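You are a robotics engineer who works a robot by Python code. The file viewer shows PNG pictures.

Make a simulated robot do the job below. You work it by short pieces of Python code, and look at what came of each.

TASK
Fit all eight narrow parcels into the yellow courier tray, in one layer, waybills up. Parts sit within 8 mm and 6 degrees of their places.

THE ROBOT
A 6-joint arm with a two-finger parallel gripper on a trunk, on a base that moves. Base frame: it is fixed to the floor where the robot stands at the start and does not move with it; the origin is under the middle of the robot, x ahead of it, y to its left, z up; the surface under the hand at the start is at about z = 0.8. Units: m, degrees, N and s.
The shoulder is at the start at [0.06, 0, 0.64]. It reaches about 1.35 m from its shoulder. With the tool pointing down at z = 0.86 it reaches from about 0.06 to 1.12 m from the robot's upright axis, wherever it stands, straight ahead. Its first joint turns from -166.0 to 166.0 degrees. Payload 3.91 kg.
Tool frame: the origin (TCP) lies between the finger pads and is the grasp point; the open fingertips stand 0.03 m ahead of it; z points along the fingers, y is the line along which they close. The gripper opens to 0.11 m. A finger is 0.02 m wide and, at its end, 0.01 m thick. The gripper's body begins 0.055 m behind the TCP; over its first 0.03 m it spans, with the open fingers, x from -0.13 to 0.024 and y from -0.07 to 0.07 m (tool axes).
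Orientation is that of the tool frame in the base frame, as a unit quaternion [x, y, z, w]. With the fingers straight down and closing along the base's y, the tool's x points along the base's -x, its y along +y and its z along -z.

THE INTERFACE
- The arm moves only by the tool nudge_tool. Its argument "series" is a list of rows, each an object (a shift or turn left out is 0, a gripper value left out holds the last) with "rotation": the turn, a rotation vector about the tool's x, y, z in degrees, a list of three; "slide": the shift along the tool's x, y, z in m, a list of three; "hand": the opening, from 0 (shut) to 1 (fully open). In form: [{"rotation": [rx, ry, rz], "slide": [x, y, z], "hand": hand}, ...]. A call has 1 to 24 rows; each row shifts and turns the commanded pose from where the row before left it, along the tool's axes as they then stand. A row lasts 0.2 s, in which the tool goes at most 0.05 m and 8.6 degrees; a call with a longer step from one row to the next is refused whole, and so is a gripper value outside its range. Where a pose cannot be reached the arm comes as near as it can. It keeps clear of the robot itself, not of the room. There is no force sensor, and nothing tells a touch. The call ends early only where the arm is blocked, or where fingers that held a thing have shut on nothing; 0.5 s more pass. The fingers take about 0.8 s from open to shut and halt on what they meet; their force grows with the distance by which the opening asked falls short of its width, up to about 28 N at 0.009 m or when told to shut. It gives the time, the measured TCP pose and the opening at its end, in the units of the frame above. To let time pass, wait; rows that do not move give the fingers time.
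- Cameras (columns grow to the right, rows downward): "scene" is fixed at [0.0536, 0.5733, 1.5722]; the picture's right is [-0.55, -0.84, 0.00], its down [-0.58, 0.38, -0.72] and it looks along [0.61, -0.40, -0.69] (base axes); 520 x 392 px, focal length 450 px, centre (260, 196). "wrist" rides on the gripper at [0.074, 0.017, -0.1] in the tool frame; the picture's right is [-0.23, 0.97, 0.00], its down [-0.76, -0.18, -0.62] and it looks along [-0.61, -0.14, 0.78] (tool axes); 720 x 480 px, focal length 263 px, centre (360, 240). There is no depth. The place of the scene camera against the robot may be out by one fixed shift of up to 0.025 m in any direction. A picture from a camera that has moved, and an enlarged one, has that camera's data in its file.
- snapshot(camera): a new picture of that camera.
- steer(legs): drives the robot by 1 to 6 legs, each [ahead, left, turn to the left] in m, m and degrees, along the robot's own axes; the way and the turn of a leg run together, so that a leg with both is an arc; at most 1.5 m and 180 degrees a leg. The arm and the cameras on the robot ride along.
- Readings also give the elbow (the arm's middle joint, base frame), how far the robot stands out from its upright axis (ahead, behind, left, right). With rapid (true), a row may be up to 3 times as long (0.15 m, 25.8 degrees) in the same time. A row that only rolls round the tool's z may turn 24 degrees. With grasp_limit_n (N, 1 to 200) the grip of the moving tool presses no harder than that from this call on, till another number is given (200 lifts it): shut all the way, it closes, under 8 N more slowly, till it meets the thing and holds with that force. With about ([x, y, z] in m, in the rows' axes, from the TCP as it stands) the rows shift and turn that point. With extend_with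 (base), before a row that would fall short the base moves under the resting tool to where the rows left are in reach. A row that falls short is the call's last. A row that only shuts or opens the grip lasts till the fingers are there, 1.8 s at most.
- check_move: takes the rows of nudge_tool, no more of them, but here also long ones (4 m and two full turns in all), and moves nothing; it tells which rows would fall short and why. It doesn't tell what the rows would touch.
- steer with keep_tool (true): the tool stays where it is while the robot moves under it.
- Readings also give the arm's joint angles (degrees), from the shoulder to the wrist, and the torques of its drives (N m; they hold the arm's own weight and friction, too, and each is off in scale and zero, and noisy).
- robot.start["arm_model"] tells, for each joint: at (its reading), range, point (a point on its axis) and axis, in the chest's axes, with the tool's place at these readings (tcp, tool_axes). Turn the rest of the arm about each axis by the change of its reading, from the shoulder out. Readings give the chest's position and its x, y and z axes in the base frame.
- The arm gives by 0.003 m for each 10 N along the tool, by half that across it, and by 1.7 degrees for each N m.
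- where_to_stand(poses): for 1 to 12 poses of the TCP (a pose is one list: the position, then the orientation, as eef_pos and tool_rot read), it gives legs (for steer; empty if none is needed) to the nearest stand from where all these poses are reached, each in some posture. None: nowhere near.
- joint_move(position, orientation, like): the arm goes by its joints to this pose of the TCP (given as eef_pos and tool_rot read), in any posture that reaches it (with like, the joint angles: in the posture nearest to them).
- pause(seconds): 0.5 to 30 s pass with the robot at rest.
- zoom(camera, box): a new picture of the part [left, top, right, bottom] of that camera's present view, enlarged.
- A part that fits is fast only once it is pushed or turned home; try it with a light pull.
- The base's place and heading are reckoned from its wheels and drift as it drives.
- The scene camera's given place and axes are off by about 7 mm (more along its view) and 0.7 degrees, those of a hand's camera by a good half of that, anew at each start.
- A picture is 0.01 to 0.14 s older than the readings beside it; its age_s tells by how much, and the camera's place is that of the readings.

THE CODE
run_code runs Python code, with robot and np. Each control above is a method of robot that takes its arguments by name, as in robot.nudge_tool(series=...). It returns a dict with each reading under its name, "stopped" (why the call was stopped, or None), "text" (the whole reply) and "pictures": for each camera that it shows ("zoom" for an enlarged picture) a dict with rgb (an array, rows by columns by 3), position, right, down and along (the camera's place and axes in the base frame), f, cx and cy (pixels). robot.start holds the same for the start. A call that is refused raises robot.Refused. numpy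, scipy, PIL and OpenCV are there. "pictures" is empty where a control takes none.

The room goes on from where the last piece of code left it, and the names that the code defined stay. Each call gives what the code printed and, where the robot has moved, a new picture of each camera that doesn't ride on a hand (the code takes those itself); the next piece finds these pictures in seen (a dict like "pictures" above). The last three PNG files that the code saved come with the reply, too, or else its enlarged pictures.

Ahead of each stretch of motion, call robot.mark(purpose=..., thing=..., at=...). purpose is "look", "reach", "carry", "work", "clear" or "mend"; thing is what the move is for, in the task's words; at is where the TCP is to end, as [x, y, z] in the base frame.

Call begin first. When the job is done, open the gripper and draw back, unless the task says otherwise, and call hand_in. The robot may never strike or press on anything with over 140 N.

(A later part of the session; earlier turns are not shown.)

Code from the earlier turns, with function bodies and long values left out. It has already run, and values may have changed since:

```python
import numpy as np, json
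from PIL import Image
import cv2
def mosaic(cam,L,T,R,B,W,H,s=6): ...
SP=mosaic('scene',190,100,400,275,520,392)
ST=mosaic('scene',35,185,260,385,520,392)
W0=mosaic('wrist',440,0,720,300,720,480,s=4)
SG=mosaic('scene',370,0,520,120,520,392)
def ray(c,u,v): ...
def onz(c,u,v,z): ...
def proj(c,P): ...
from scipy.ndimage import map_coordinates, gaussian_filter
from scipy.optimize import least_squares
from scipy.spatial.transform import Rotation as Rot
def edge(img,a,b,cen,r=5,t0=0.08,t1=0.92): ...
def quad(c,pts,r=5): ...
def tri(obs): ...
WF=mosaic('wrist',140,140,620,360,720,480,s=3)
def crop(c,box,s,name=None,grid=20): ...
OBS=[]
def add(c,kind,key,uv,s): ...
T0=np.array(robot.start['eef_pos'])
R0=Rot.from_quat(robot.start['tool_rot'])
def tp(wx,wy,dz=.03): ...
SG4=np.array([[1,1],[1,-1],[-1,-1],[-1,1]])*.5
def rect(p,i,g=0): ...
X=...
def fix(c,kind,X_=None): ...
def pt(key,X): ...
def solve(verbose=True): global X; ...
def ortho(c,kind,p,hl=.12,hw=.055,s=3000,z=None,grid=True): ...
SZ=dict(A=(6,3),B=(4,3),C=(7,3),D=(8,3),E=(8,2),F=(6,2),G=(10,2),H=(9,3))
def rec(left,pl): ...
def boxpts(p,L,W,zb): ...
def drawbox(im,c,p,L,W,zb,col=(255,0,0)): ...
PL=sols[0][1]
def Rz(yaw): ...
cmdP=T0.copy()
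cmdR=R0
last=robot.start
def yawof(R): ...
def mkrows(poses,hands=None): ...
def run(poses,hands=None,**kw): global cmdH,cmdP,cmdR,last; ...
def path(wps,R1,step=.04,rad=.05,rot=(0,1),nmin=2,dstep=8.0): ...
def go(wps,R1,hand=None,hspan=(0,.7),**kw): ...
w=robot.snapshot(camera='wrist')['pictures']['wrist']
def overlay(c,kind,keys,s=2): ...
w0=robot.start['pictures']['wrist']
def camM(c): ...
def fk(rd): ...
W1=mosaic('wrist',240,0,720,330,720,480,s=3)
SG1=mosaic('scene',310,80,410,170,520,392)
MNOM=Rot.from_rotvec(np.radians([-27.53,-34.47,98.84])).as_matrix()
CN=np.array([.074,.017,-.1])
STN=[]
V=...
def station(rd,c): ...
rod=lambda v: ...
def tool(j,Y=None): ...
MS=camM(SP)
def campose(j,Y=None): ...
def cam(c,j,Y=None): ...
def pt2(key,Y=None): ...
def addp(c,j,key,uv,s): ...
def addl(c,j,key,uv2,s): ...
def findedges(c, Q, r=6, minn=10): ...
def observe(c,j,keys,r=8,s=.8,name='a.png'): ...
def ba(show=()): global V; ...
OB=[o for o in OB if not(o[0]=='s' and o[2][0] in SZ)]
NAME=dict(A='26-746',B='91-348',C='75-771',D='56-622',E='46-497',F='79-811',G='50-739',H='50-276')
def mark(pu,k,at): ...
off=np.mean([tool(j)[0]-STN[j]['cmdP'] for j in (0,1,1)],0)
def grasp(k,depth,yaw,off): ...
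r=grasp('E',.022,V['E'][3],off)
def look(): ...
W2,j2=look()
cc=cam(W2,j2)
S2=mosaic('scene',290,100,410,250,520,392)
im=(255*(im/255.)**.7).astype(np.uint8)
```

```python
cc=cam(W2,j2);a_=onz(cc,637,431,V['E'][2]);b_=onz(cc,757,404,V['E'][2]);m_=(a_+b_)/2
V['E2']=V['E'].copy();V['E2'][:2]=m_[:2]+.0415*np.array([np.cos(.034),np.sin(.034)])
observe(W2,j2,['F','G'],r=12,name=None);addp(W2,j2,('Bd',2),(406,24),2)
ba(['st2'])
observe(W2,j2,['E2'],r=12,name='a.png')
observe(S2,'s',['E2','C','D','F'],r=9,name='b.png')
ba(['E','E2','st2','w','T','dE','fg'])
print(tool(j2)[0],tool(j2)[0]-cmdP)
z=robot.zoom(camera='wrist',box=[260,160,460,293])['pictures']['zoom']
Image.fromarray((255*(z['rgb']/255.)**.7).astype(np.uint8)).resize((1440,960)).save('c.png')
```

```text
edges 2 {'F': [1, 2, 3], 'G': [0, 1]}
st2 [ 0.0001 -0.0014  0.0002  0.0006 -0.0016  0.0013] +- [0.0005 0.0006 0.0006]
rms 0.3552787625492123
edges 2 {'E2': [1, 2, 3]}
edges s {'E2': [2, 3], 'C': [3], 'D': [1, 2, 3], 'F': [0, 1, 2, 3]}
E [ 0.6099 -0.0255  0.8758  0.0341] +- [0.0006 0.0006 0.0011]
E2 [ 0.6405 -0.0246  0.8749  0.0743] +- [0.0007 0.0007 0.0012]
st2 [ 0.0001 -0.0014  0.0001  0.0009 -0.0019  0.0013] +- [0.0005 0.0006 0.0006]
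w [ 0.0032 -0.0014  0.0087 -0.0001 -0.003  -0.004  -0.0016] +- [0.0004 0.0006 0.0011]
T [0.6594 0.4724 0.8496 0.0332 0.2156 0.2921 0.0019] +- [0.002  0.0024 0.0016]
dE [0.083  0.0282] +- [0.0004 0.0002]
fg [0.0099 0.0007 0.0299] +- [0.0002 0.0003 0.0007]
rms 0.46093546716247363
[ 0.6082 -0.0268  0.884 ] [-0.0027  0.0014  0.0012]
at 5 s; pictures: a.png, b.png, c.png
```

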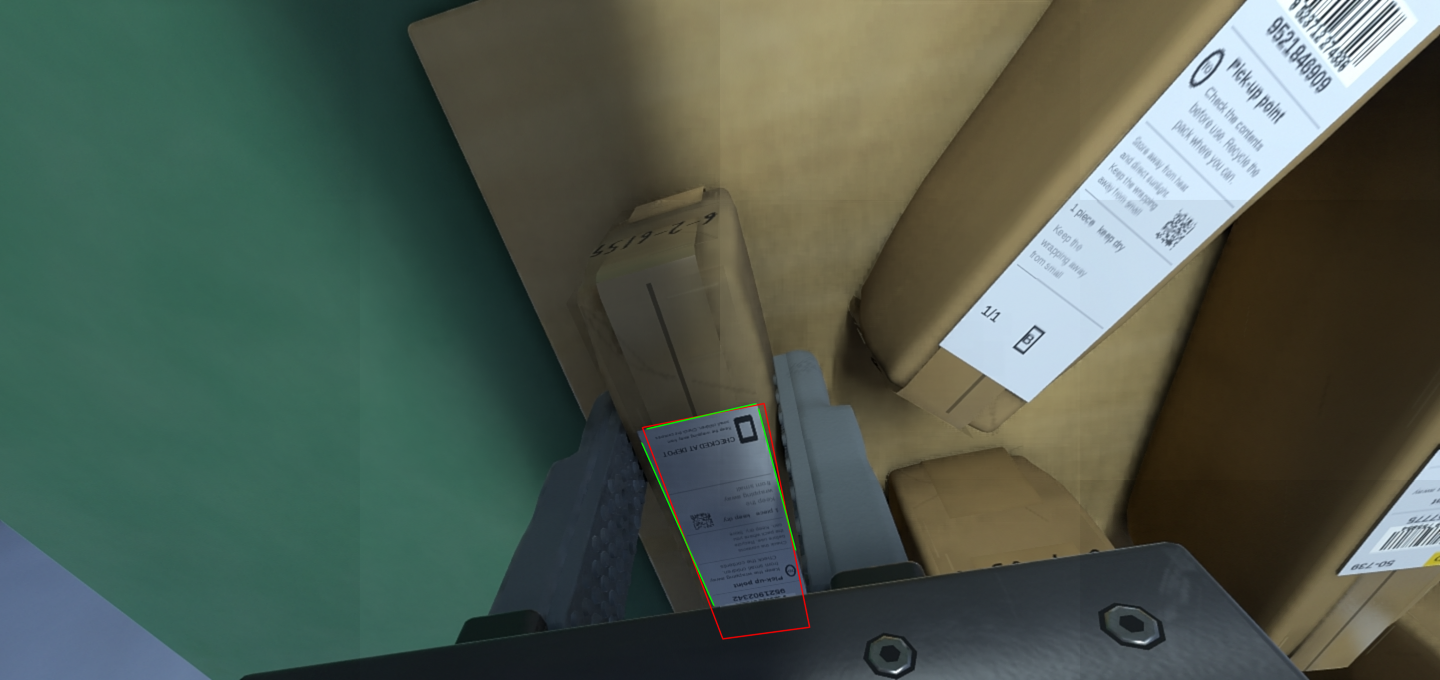

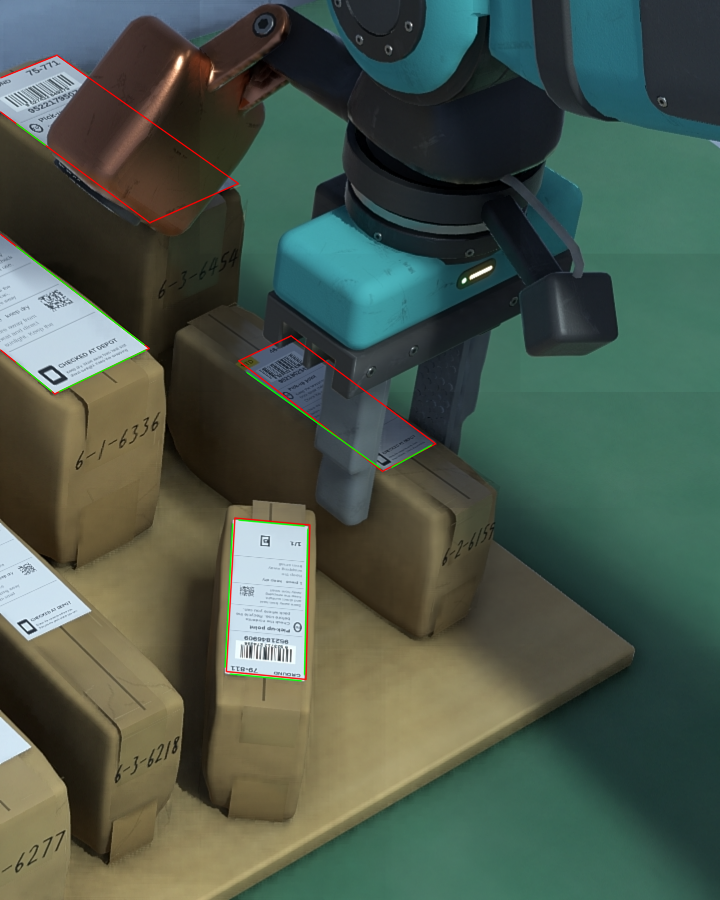

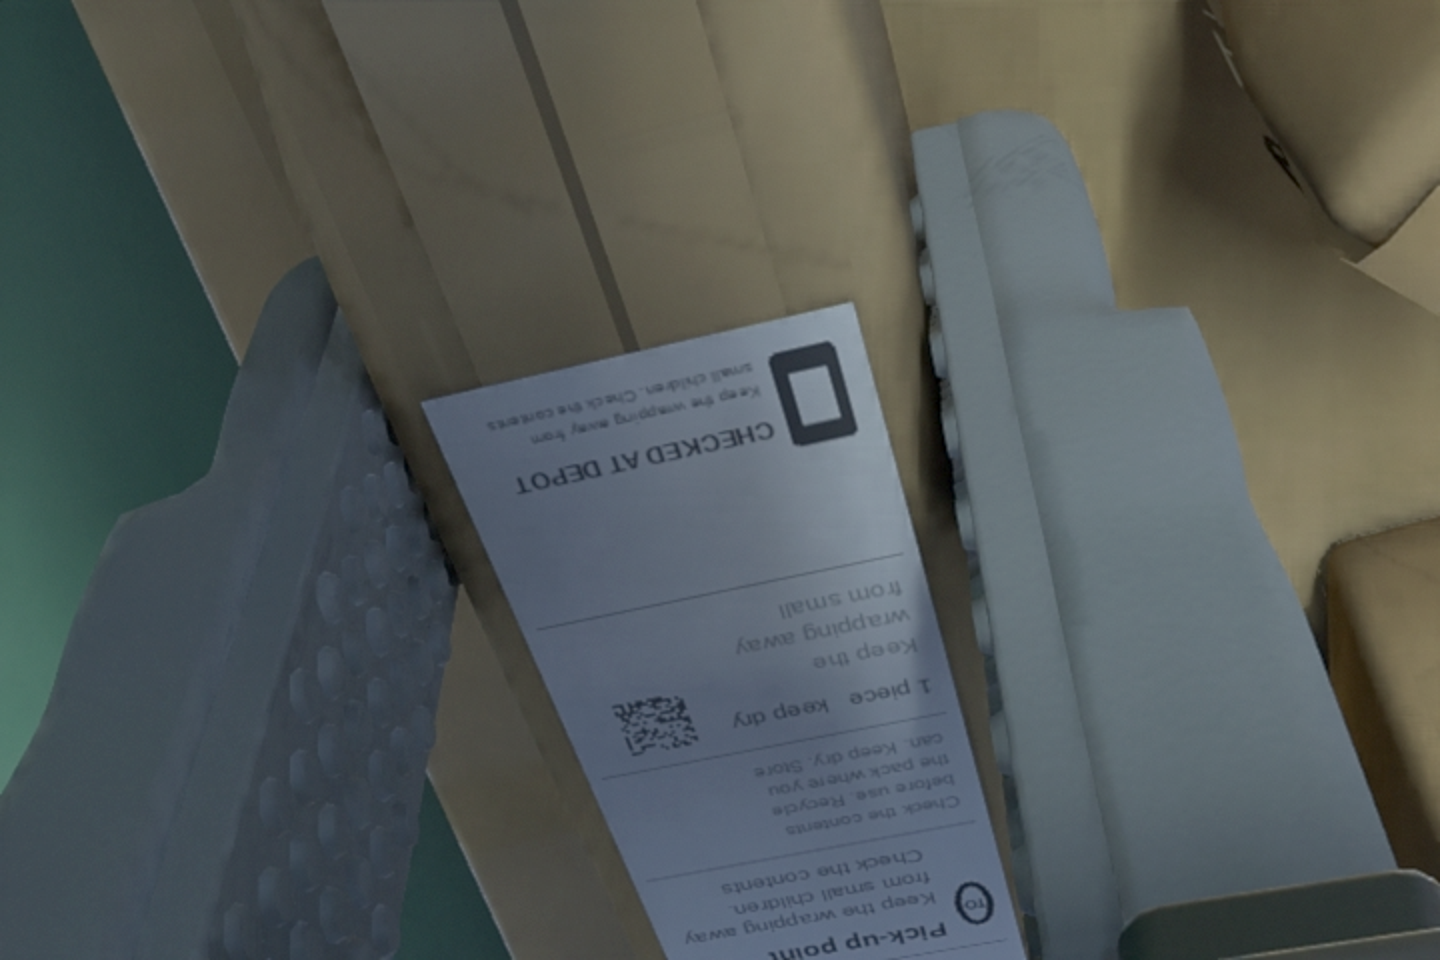

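```python
off=np.array([-.001,.0015,.001])
tgt=np.r_[V['E2'][:2],V['E'][2]+.008];mark('mend','E',tgt)
ps=[(cmdP.copy(),cmdR)]+path([tgt-off],Rz(V['E2'][3]))
r=run(ps,[.052/.11]*len(ps))
def look():
    c=mosaic('wrist',0,0,720,340,720,480,s=2);j=station(last,dict(c));return c,j
def fitlabel(k,views,p0=None,r=8,full=False,name=None,zs=.001,draw=None):
    # label pose [x,y,z,yaw,(roll about length, pitch)] from calibrated views
    p0=np.r_[V[k][:4],0,0] if p0 is None else np.r_[p0,np.zeros(6-len(p0))];p=p0.copy();L,W=V['d'+k[0]]
    def cor(p): return p[:3]+(np.c_[SG4*[L,W],np.zeros(4)])@(rod([0,0,p[3]])@rod([p[4],p[5],0])).T
    for rr in (r,4):
        Es=[findedges(c,proj(cam(c,j),cor(p)),rr) for c,j in views]
        def res(x):
            o=[(x-p0)/[.02,.02,zs,.2,.03 if full else 1e-4,.05 if full else 1e-4]]
            for (c,j),E in zip(views,Es):
                Q=proj(cam(c,j),cor(x))
                for i,uv in E.items():
                    d=Q[(i+1)%4]-Q[i];o.append((uv-Q[i])@[-d[1],d[0]]/np.hypot(*d)/.8)
            return np.concatenate(o)
        s=least_squares(res,p,loss='soft_l1',x_scale=.01);p=s.x
    print('fit',k,p,'edges',[list(E) for E in Es],'maxres',np.abs(s.fun[6:]).max().round(1) if len(s.fun)>6 else None)
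    if name:
        for (c,j),E,nm in zip(views,Es,name):
            im=(255*(c['rgb']/255.)**.8).astype(np.uint8)
            cv2.polylines(im,[((proj(cam(c,j),cor(p))-.5)*16).astype(np.int32)],True,(255,0,0),1,cv2.LINE_AA,4)
            for uv in E.values():cv2.polylines(im,[((uv-.5)*16).astype(np.int32)],False,(0,255,0),1,cv2.LINE_AA,4)
            for kk in (draw or []): drawpoly(im,cam(c,j),np.array([pt2((kk,i)) for i in range(4)]))
            Image.fromarray(im).save(nm)
    return p
def drawpoly(im,cc,P_,col=(0,0,255)):
    for i in range(len(P_)):
        q=P_[i-1]+np.linspace(0,1,30)[:,None]*(P_[i]-P_[i-1]);q=q[(q-cc['position'])@cc['along']>.02]
        if len(q)>1:cv2.polylines(im,[((proj(cc,q[[0,-1]])-.5)*16).astype(np.int32)],False,col,1,cv2.LINE_AA,4)
W3,j3=look();observe(W3,j3,['F','G'],r=12,name=None);ba(['st3']);print(tool(j3)[0],tool(j3)[0]-cmdP)
p=fitlabel('E2',[(W3,j3)],r=14,name=['a.png'])
```

```text
rows 3 t 6.3 stopped None pos [0.6386, -0.0243, 0.8857] err mm [-2.9  1.8  2.9] rot err [-0.12  0.22 -0.24] w 0.0518
525.7 (480, 720, 3) 3 2
edges 3 {'F': [1, 2, 3], 'G': [0, 1]}
st3 [-0.0009 -0.0005  0.0003  0.0008  0.      0.0016] +- [0.0005 0.0005 0.0005]
rms 0.46637993423103635
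[ 0.6393 -0.024   0.8847] [-0.0022  0.0021  0.0018]
fit E2 [ 0.64   -0.0244  0.8761  0.0736  0.     -0.    ] edges [[0, 1, 2, 3]] maxres 0.3
at 6 s; pictures: scene, a.png
```

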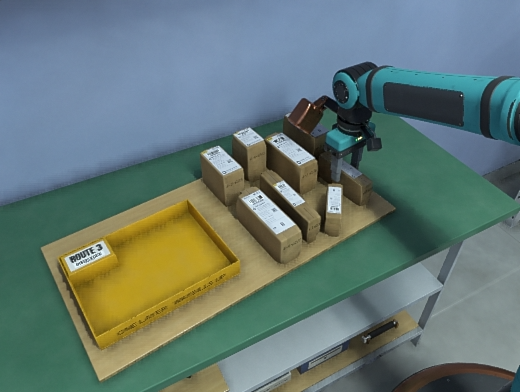

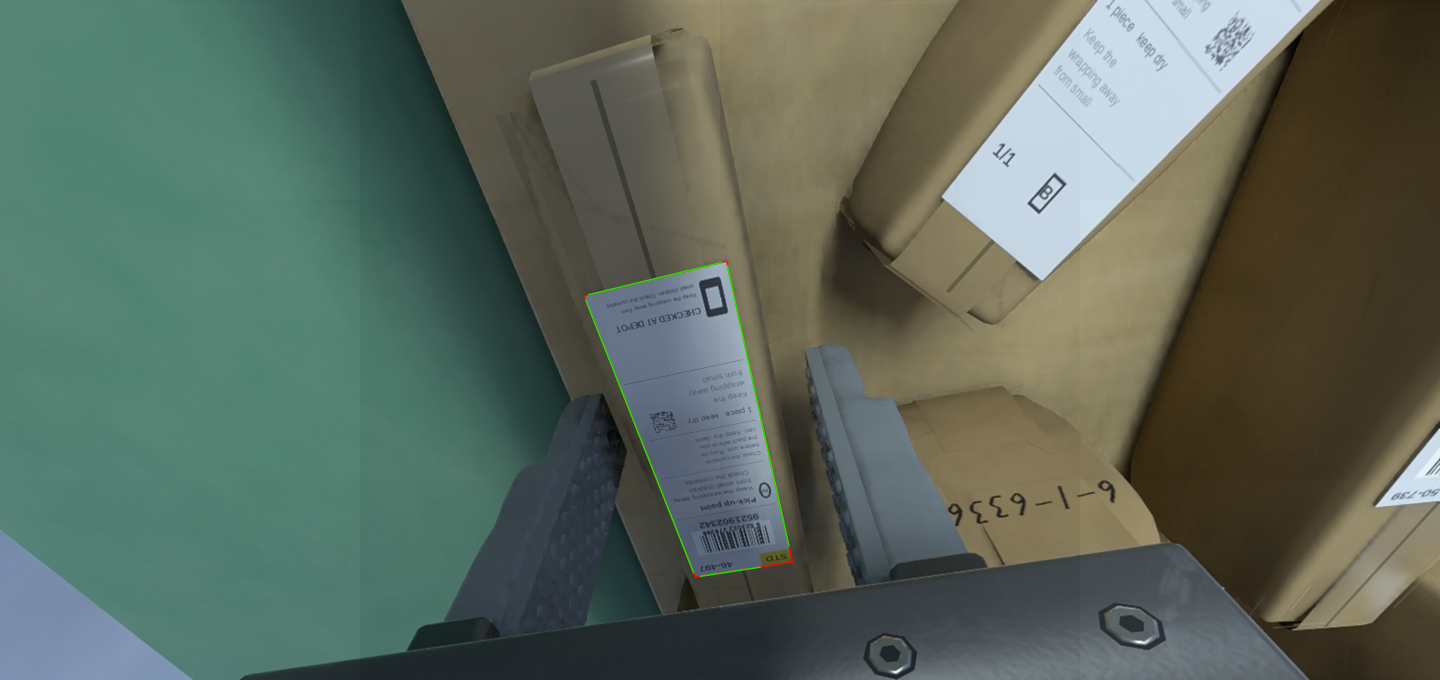

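```python
def t2w(u,v):
    T=V['T'];c,s=np.cos(T[3]),np.sin(T[3]);return np.array([T[0]+c*u-s*v,T[1]+s*u+c*v])
def w2t(p):
    T=V['T'];c,s=np.cos(T[3]),np.sin(T[3]);d=np.array(p[:2])-T[:2];return np.array([c*d[0]+s*d[1],-s*d[0]+c*d[1]])
SL={k:np.array([(5.5-r_-h/2)*.01925,(7.5-c_-w_/2)*.01922]) for k,(r_,c_,h,w_) in PL.items()}
print(SL)
r=run([(cmdP.copy(),cmdR)],[0.])
assert .03<r['width']<.04
off=np.array([-.002,.002,.0015])
zg=cmdP[2];s_=t2w(*SL['E']);mark('carry','E',[*s_,zg+.004]);s_=s_-off[:2]
r=go([[*cmdP[:2],zg+.13],[*s_,zg+.13],[*s_,zg+.056]],Rz(V['T'][3]))
W4,j4=look()
def scene_tray(): return mosaic('scene',35,140,260,385,520,392)
S4=scene_tray()
tp_,tR=tool(j4)
p=fitlabel('E',[(W4,j4),(S4,'s')],np.r_[tp_-[0,0,.009],V['T'][3]],r=14,full=True,zs=.003,name=['a.png','b.png'],draw=['Ti','R','A','H'])
print(tp_)
```

```text
{'D': array([ 0.077 , -0.0288]), 'E': array([ 0.0289, -0.1249]), 'A': array([-0.0096,  0.1153]), 'G': array([ 0.0289, -0.0096]), 'B': array([-0.0289,  0.0577]), 'C': array([-0.0192, -0.0384]), 'H': array([-0.077 , -0.0577]), 'F': array([-0.0866,  0.0865])}
rows 1 t 7.4 stopped None pos [0.6387, -0.0244, 0.8859] err mm [-2.8  1.7  3.1] rot err [ 0.22  0.12 -0.13] w 0.0355
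rows 16 t 11.5 stopped None pos [0.6916, 0.3472, 0.9408] err mm [-2.9  1.   2. ] rot err [-0.11 -0.    0.28] w 0.0355
525.7 (480, 720, 3) 3 2
2700.8 (392, 520, 3) 3 5
fit E [ 0.6908  0.3497  0.9323  0.0367 -0.0006  0.0003] edges [[0, 1, 2, 3], [0, 1, 2, 3]] maxres 1.9
[0.6902 0.3497 0.9403]
at 12 s; pictures: scene, a.png, b.png
```

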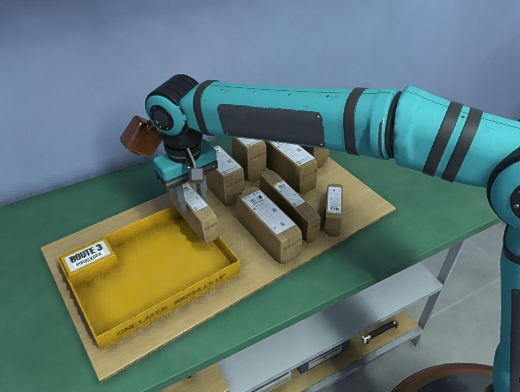

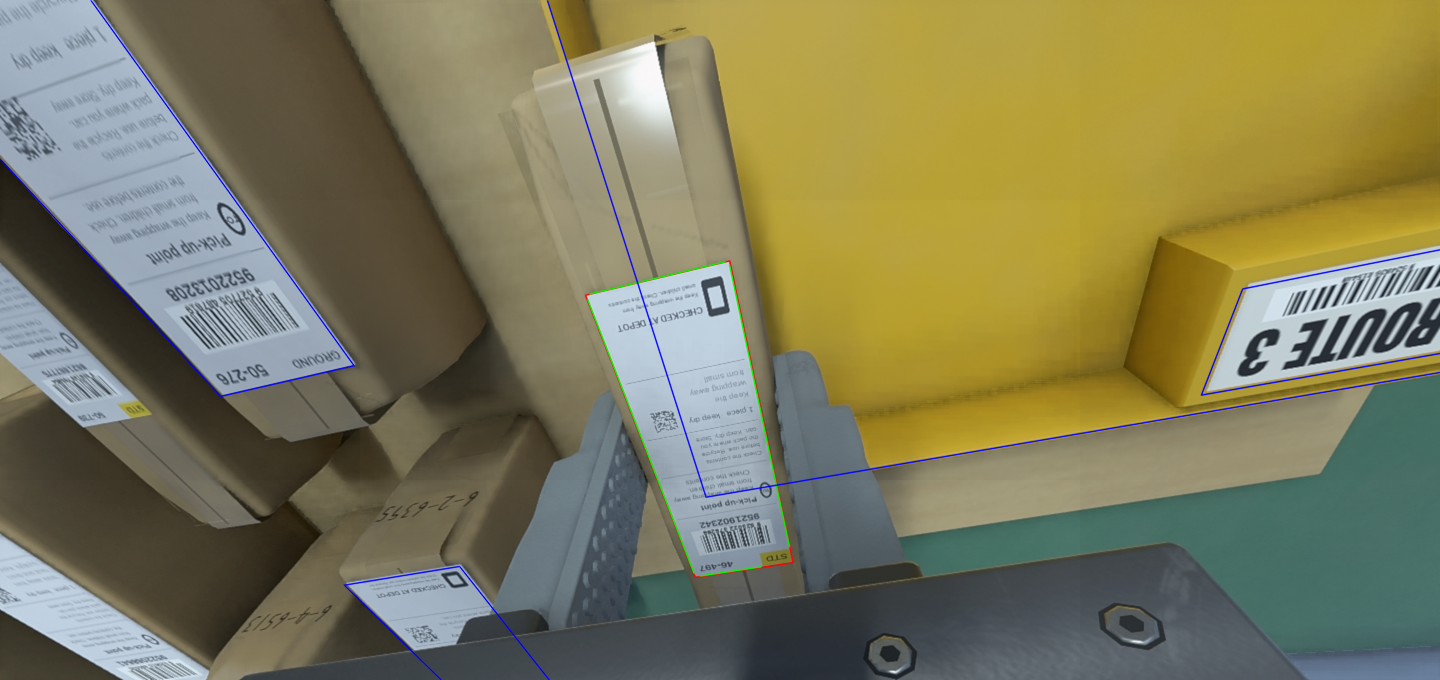

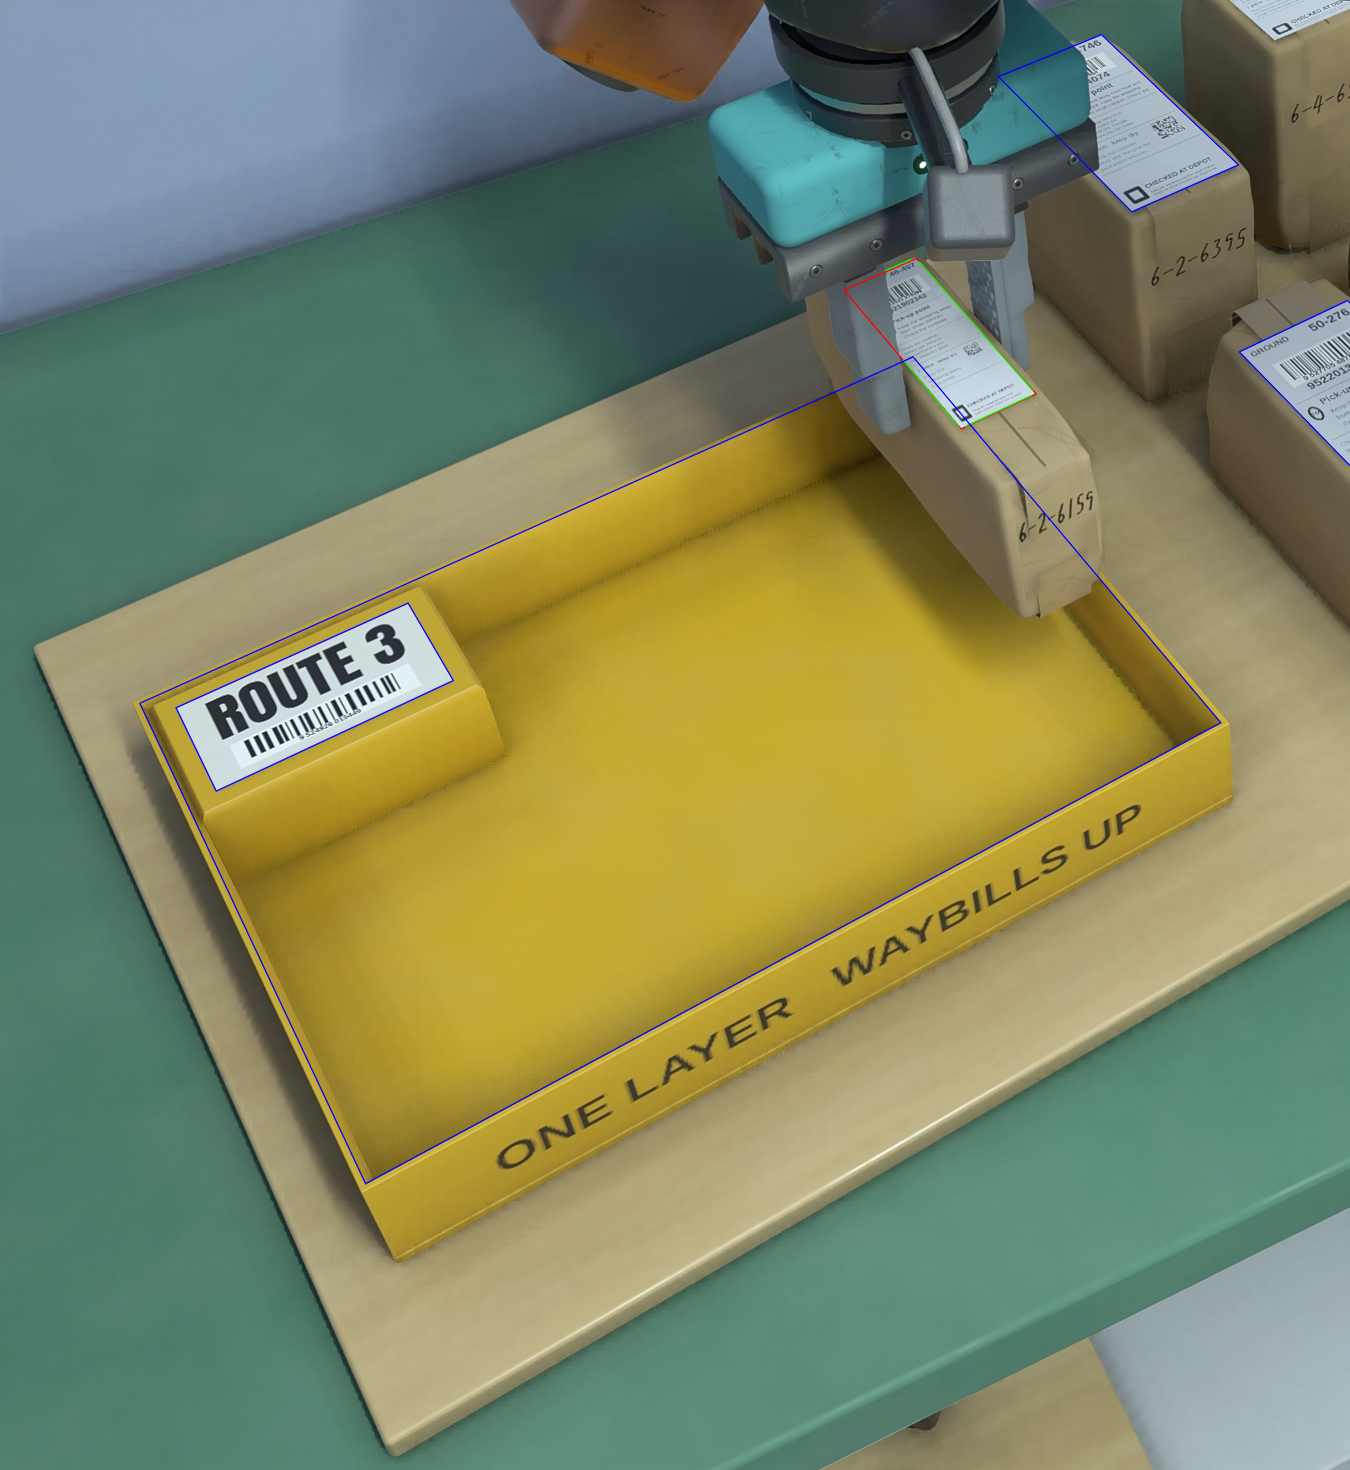

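```python
import time;t0=time.time()
V['E3']=p[:4].copy()
observe(W4,j4,['A','H','G','R','E3','D'],r=10,name=None);observe(S4,'s',['E3'],r=5,name=None)
addp(W4,j4,('Bd',0),(1322,474),2)
ba(['s','w','T','Bd','R','E3','st4','dE','dA','dB','dC','dH']);print(time.time()-t0)
for a_,b_ in (((507,485),(1125,368)),((484,419),(1161,237)),((477,414.5),(1232,268))):
    q,e_=tri([(cam(ST,'s'),a_),(cam(W4,j4),b_)]);print(q,e_,w2t(q))
print('floor by far wall', [ (z_,w2t(onz(cam(W4,j4),1000,388,z_)),w2t(onz(cam(ST,'s'),921,163,z_))) for z_ in (.809,.811,.813)])
print('E',w2t(V['E3']),SL['E'],np.degrees(V['E3'][3]-V['T'][3]))
for j in range(len(STN)): print(j,tool(j)[0]-STN[j]['cmdP'],np.degrees((Rot.from_matrix(tool(j)[1])*STN[j]['cmdR'].inv()).as_rotvec()))
def ortho2(c,j,p,hl=.1,hw=.04,s=5000,z=None):
    global fix
    cc=cam(c,j);f0=fix;fix=lambda c,k:cc
    try:return ortho(c,'s',p,hl,hw,s,z)
    finally:fix=f0
Image.fromarray(np.hstack([ortho2(W4,j4,V['E3']),ortho2(W1,1,V['E']),ortho2(W0,0,V['E'])])).save('a.png')
```

```text
edges 4 {'A': [1, 2, 3], 'H': [0, 1, 3], 'G': [0, 1, 3], 'R': [0, 1, 2], 'E3': [0, 1, 2, 3], 'D': [1, 3]}
edges s {'E3': [0, 1, 2, 3]}
s [-0.0153  0.0172  0.0083  0.0074 -0.0075  0.0022 -0.0003] +- [0.0023 0.0015 0.0038]
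w [ 0.0035 -0.0015  0.0089 -0.0004 -0.0051 -0.0039 -0.0024] +- [0.0003 0.0006 0.001 ]
T [0.6593 0.471  0.8505 0.0323 0.2148 0.291  0.0019] +- [0.0012 0.0011 0.0014]
Bd [0.684  0.2816 0.8091 0.0337 0.3586 0.7186] +- [0.0009 0.0009 0.0013]
R [0.7324 0.5695 0.8516 0.0324] +- [0.0012 0.0014 0.0012]
E3 [0.6914 0.3488 0.9323 0.035 ] +- [0.0008 0.0009 0.001 ]
st4 [ 0.0005 -0.0008  0.0004 -0.0005 -0.0006 -0.0007] +- [0.0007 0.0009 0.0005]
dE [0.0828 0.0281] +- [0.0003 0.0001]
dA [0.0999 0.0471] +- [0.0005 0.0002]
dB [0.0618 0.0471] +- [0.0004 0.0004]
dC [0.1189 0.0472] +- [0.0006 0.0003]
dH [0.1264 0.0471] +- [0.0004 0.0002]
rms 0.447402388263775
3.2135345935821533
[0.7498 0.5229 0.7953] 0.021480540752993885 [0.0922 0.049 ]
[0.7069 0.5159 0.8347] 0.010112577872680679 [0.049  0.0433]
[0.707  0.5225 0.8505] 0.0005325494594901224 [0.0494 0.05  ]
floor by far wall [(0.809, array([ 0.1065, -0.0023]), array([ 0.1091, -0.1443])), (0.811, array([ 0.1052, -0.0032]), array([ 0.1072, -0.1436])), (0.813, array([ 0.1039, -0.0041]), array([ 0.1053, -0.1428]))]
E [ 0.0281 -0.1231] [ 0.0289 -0.1249] 0.15491899081143803
0 [-0.0007  0.0016  0.0001] [-0.0131 -0.0154 -0.0208]
1 [-0.001   0.0031  0.0015] [-0.2     0.0072 -0.0493]
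2 [-0.0026  0.0013  0.0014] [-0.0121  0.1068  0.1269]
3 [-0.0022  0.0019  0.0019] [-0.1813  0.2377 -0.2257]
4 [-0.0038  0.0027  0.0018] [-0.2037  0.0253  0.2696]
at 12 s; pictures: a.png
```

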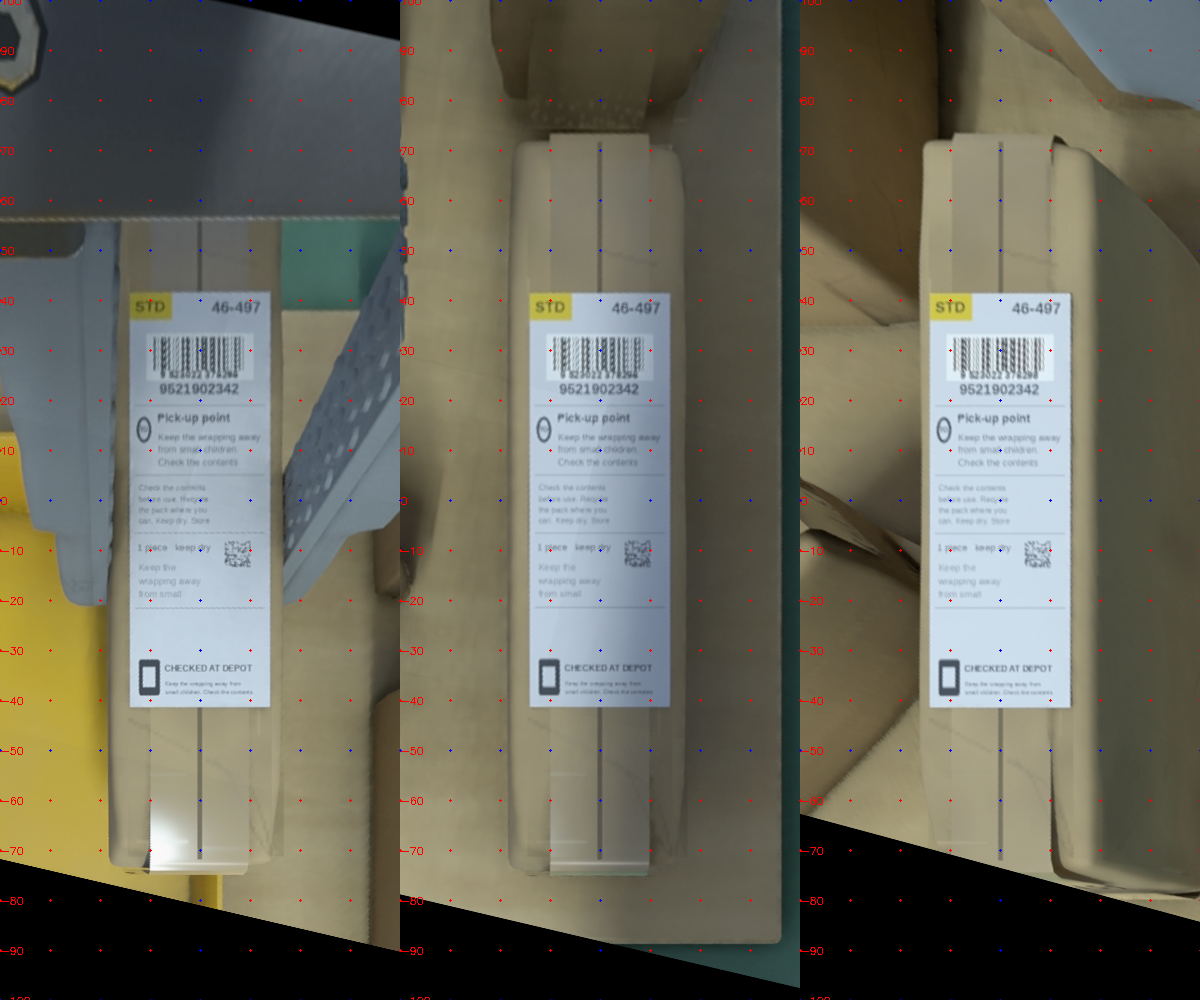

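```python
q,e_=tri([(cam(ST,'s'),(507,485)),(cam(W4,j4),(1161,237))]);print(q,e_,w2t(q))
print(w2t(onz(cam(W4,j4),1125,368,q[2])))
z=robot.zoom(camera='wrist',box=[540,100,720,220])['pictures']['zoom']
Image.fromarray(crop(z,(0,0,720,480),2,grid=40)).save('a.png');ZB=z
T=V['T']
def tp4(u,v,z): return np.r_[t2w(u,v),z,T[3]]
Image.fromarray(np.hstack([ortho2(ST,'s',tp4(-.09,.14,.845),.03,.015,12000),ortho2(ST,'s',tp4(.09,-.14,q[2]),.03,.015,12000),ortho2(ST,'s',tp4(.05,.05,q[2]),.03,.015,12000),ortho2(W4,j4,tp4(-.05,-.14,q[2]),.03,.015,12000)])).save('b.png')
```

```text
[0.7054 0.5215 0.8144] 0.0001792060301124727 [0.0477 0.0489]
[0.1046 0.0491]
at 12 s; pictures: a.png, b.png
```

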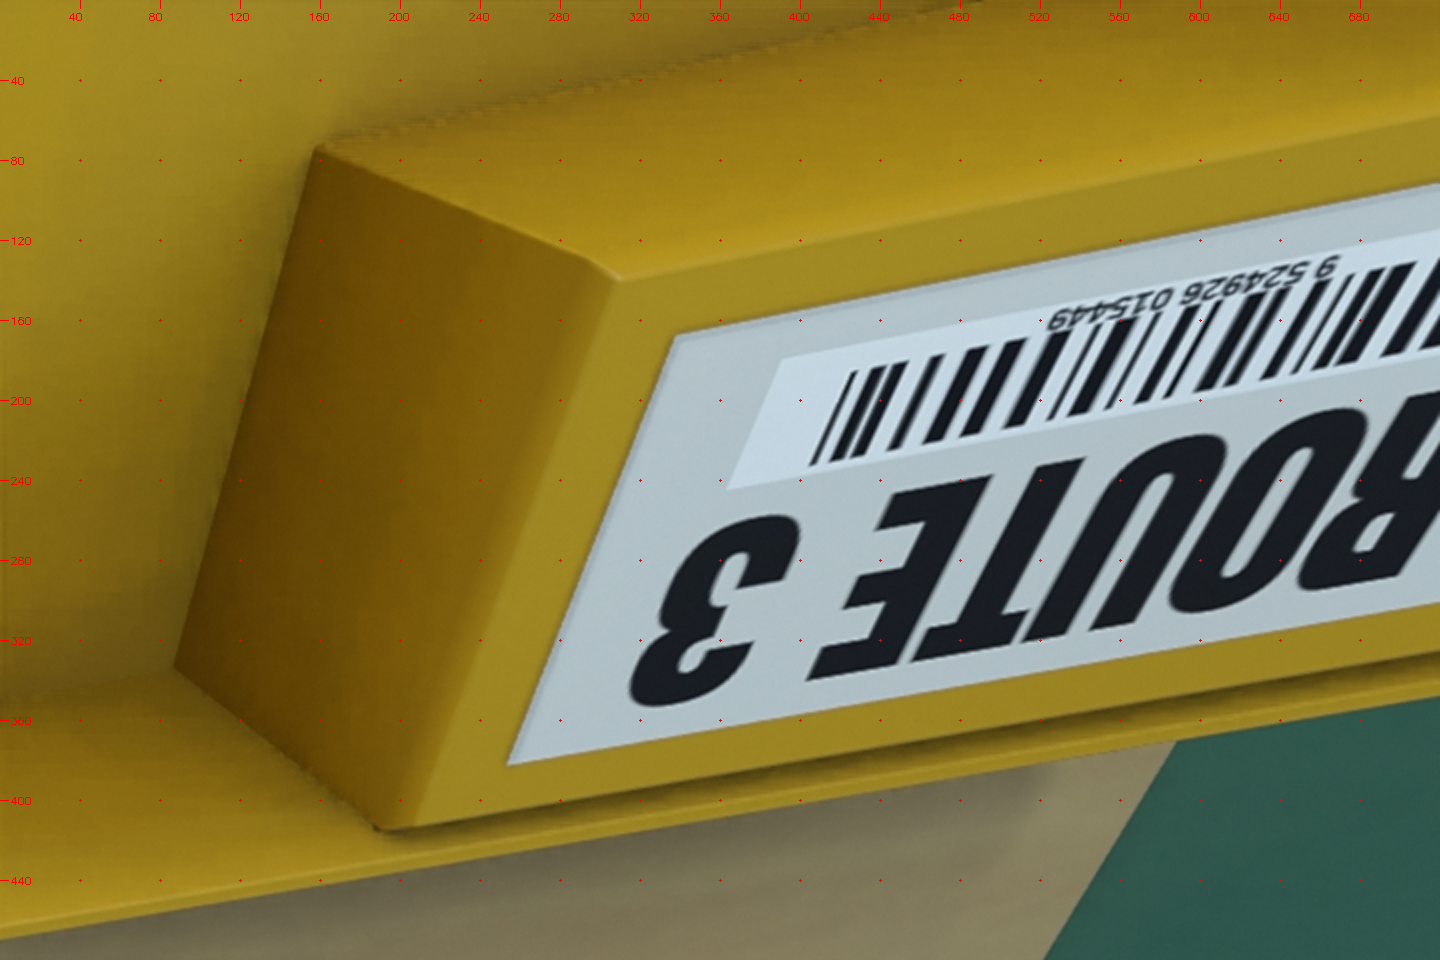

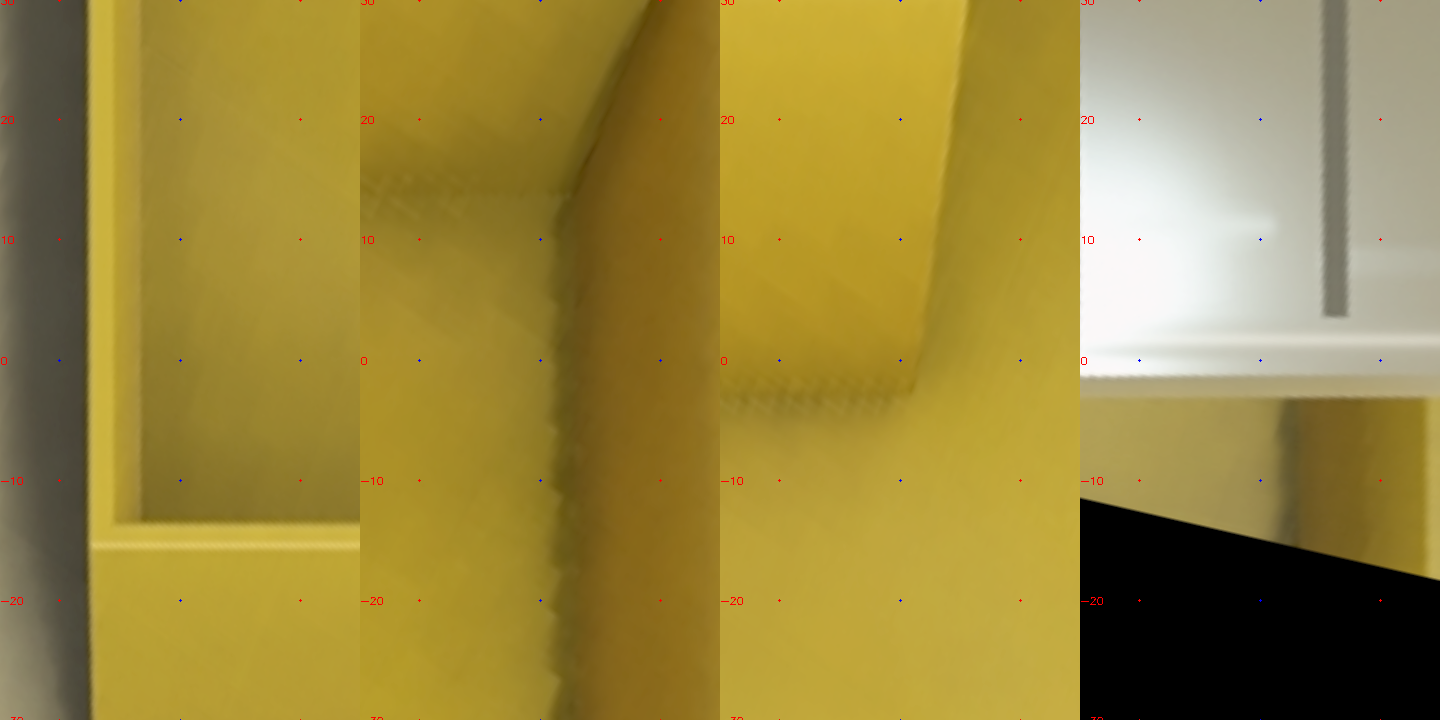

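```python
NOM={k:np.array([(5.5-r_-h/2)*.019,(7.5-c_-w_/2)*.019]) for k,(r_,c_,h,w_) in PL.items()}
BI=dict(E=(.0006,-.0006),F=(-.0006,.0006),G=(0,0),H=(-.0006,-.0004),D=(.0002,0),C=(-.0002,-.0004),A=(0,.0005),B=(-.0003,0))
SL={k:NOM[k]+BI[k] for k in SZ}
print({k:V[k][2].round(4) for k in SZ})
def wrap90(a): return (a+np.pi/4)%(np.pi/2)-np.pi/4
def corr(k,p,j,dz):
    # commanded pose that puts label pose p on its slot, dz over the floor
    dy=-wrap90(p[3]-V['T'][3]);tgt=np.r_[t2w(*SL[k]),V[k][2]+.004+dz];tp_=tool(j)[0]
    dR=Rot.from_rotvec([0,0,dy]);d=tgt-(tp_+dR.apply(p[:3]-tp_))
    print('corr mm',(d*1000).round(1),'yaw',np.degrees(dy).round(2))
    return cmdP+d,dR*cmdR
q,Q=corr('E',V['E3'],j4,.002)
r=go([[*q[:2],cmdP[2]-.007],q],Q,step=.016,rad=.003,rot=(0,.15))
W5,j5=look();S5=scene_tray()
V['E4']=np.r_[t2w(*SL['E']),V['E'][2]+.006,V['T'][3]]
observe(W5,j5,['A','H','R','E4'],r=12,name='a.png');observe(S5,'s',['E4'],r=7,name=None)
ba(['E4','st5','T'])
p=fitlabel('E',[(W5,j5),(S5,'s')],V['E4'],r=6,full=True,name=['a.png','b.png'],draw=['Ti','R'])
print('err',(w2t(p)-SL['E'])*1000,np.degrees(wrap90(p[3]-V['T'][3])),'dz',p[2]-V['E'][2],tool(j5)[0]-cmdP)
```

```text
{'A': np.float64(0.9057), 'B': np.float64(0.9217), 'C': np.float64(0.9138), 'D': np.float64(0.8979), 'E': np.float64(0.8761), 'F': np.float64(0.8699), 'G': np.float64(0.8819), 'H': np.float64(0.89)}
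corr mm [  1.   -0.9 -50.2] yaw -0.15
rows 5 t 12.9 stopped None pos [0.694, 0.3466, 0.8914] err mm [-1.5  1.3  2.7] rot err [-0.12  0.11 -0.02] w 0.0355
525.7 (480, 720, 3) 3 2
2700.8 (392, 520, 3) 3 5
edges 5 {'A': [], 'H': [0, 1, 3], 'R': [0, 1], 'E4': [0, 1, 2, 3]}
edges s {'E4': [1, 2, 3]}
E4 [0.6939 0.3476 0.8825 0.0253] +- [0.0007 0.0006 0.001 ]
st5 [-0.0006 -0.0005  0.0009  0.0013 -0.0001  0.0014] +- [0.0005 0.0006 0.0004]
T [0.6601 0.4709 0.8504 0.0313 0.2149 0.2911 0.0019] +- [0.0011 0.0008 0.0013]
rms 0.43496438410484656
fit E [ 0.6939  0.3476  0.8826  0.0251 -0.0012  0.0008] edges [[0, 1, 2, 3], [1, 2, 3]] maxres 0.4
err [ 0.8428 -0.1923] -0.3536031663044117 dz 0.00647915674860311 [-0.0022  0.0023  0.0022]
at 13 s; pictures: scene, a.png, b.png
```

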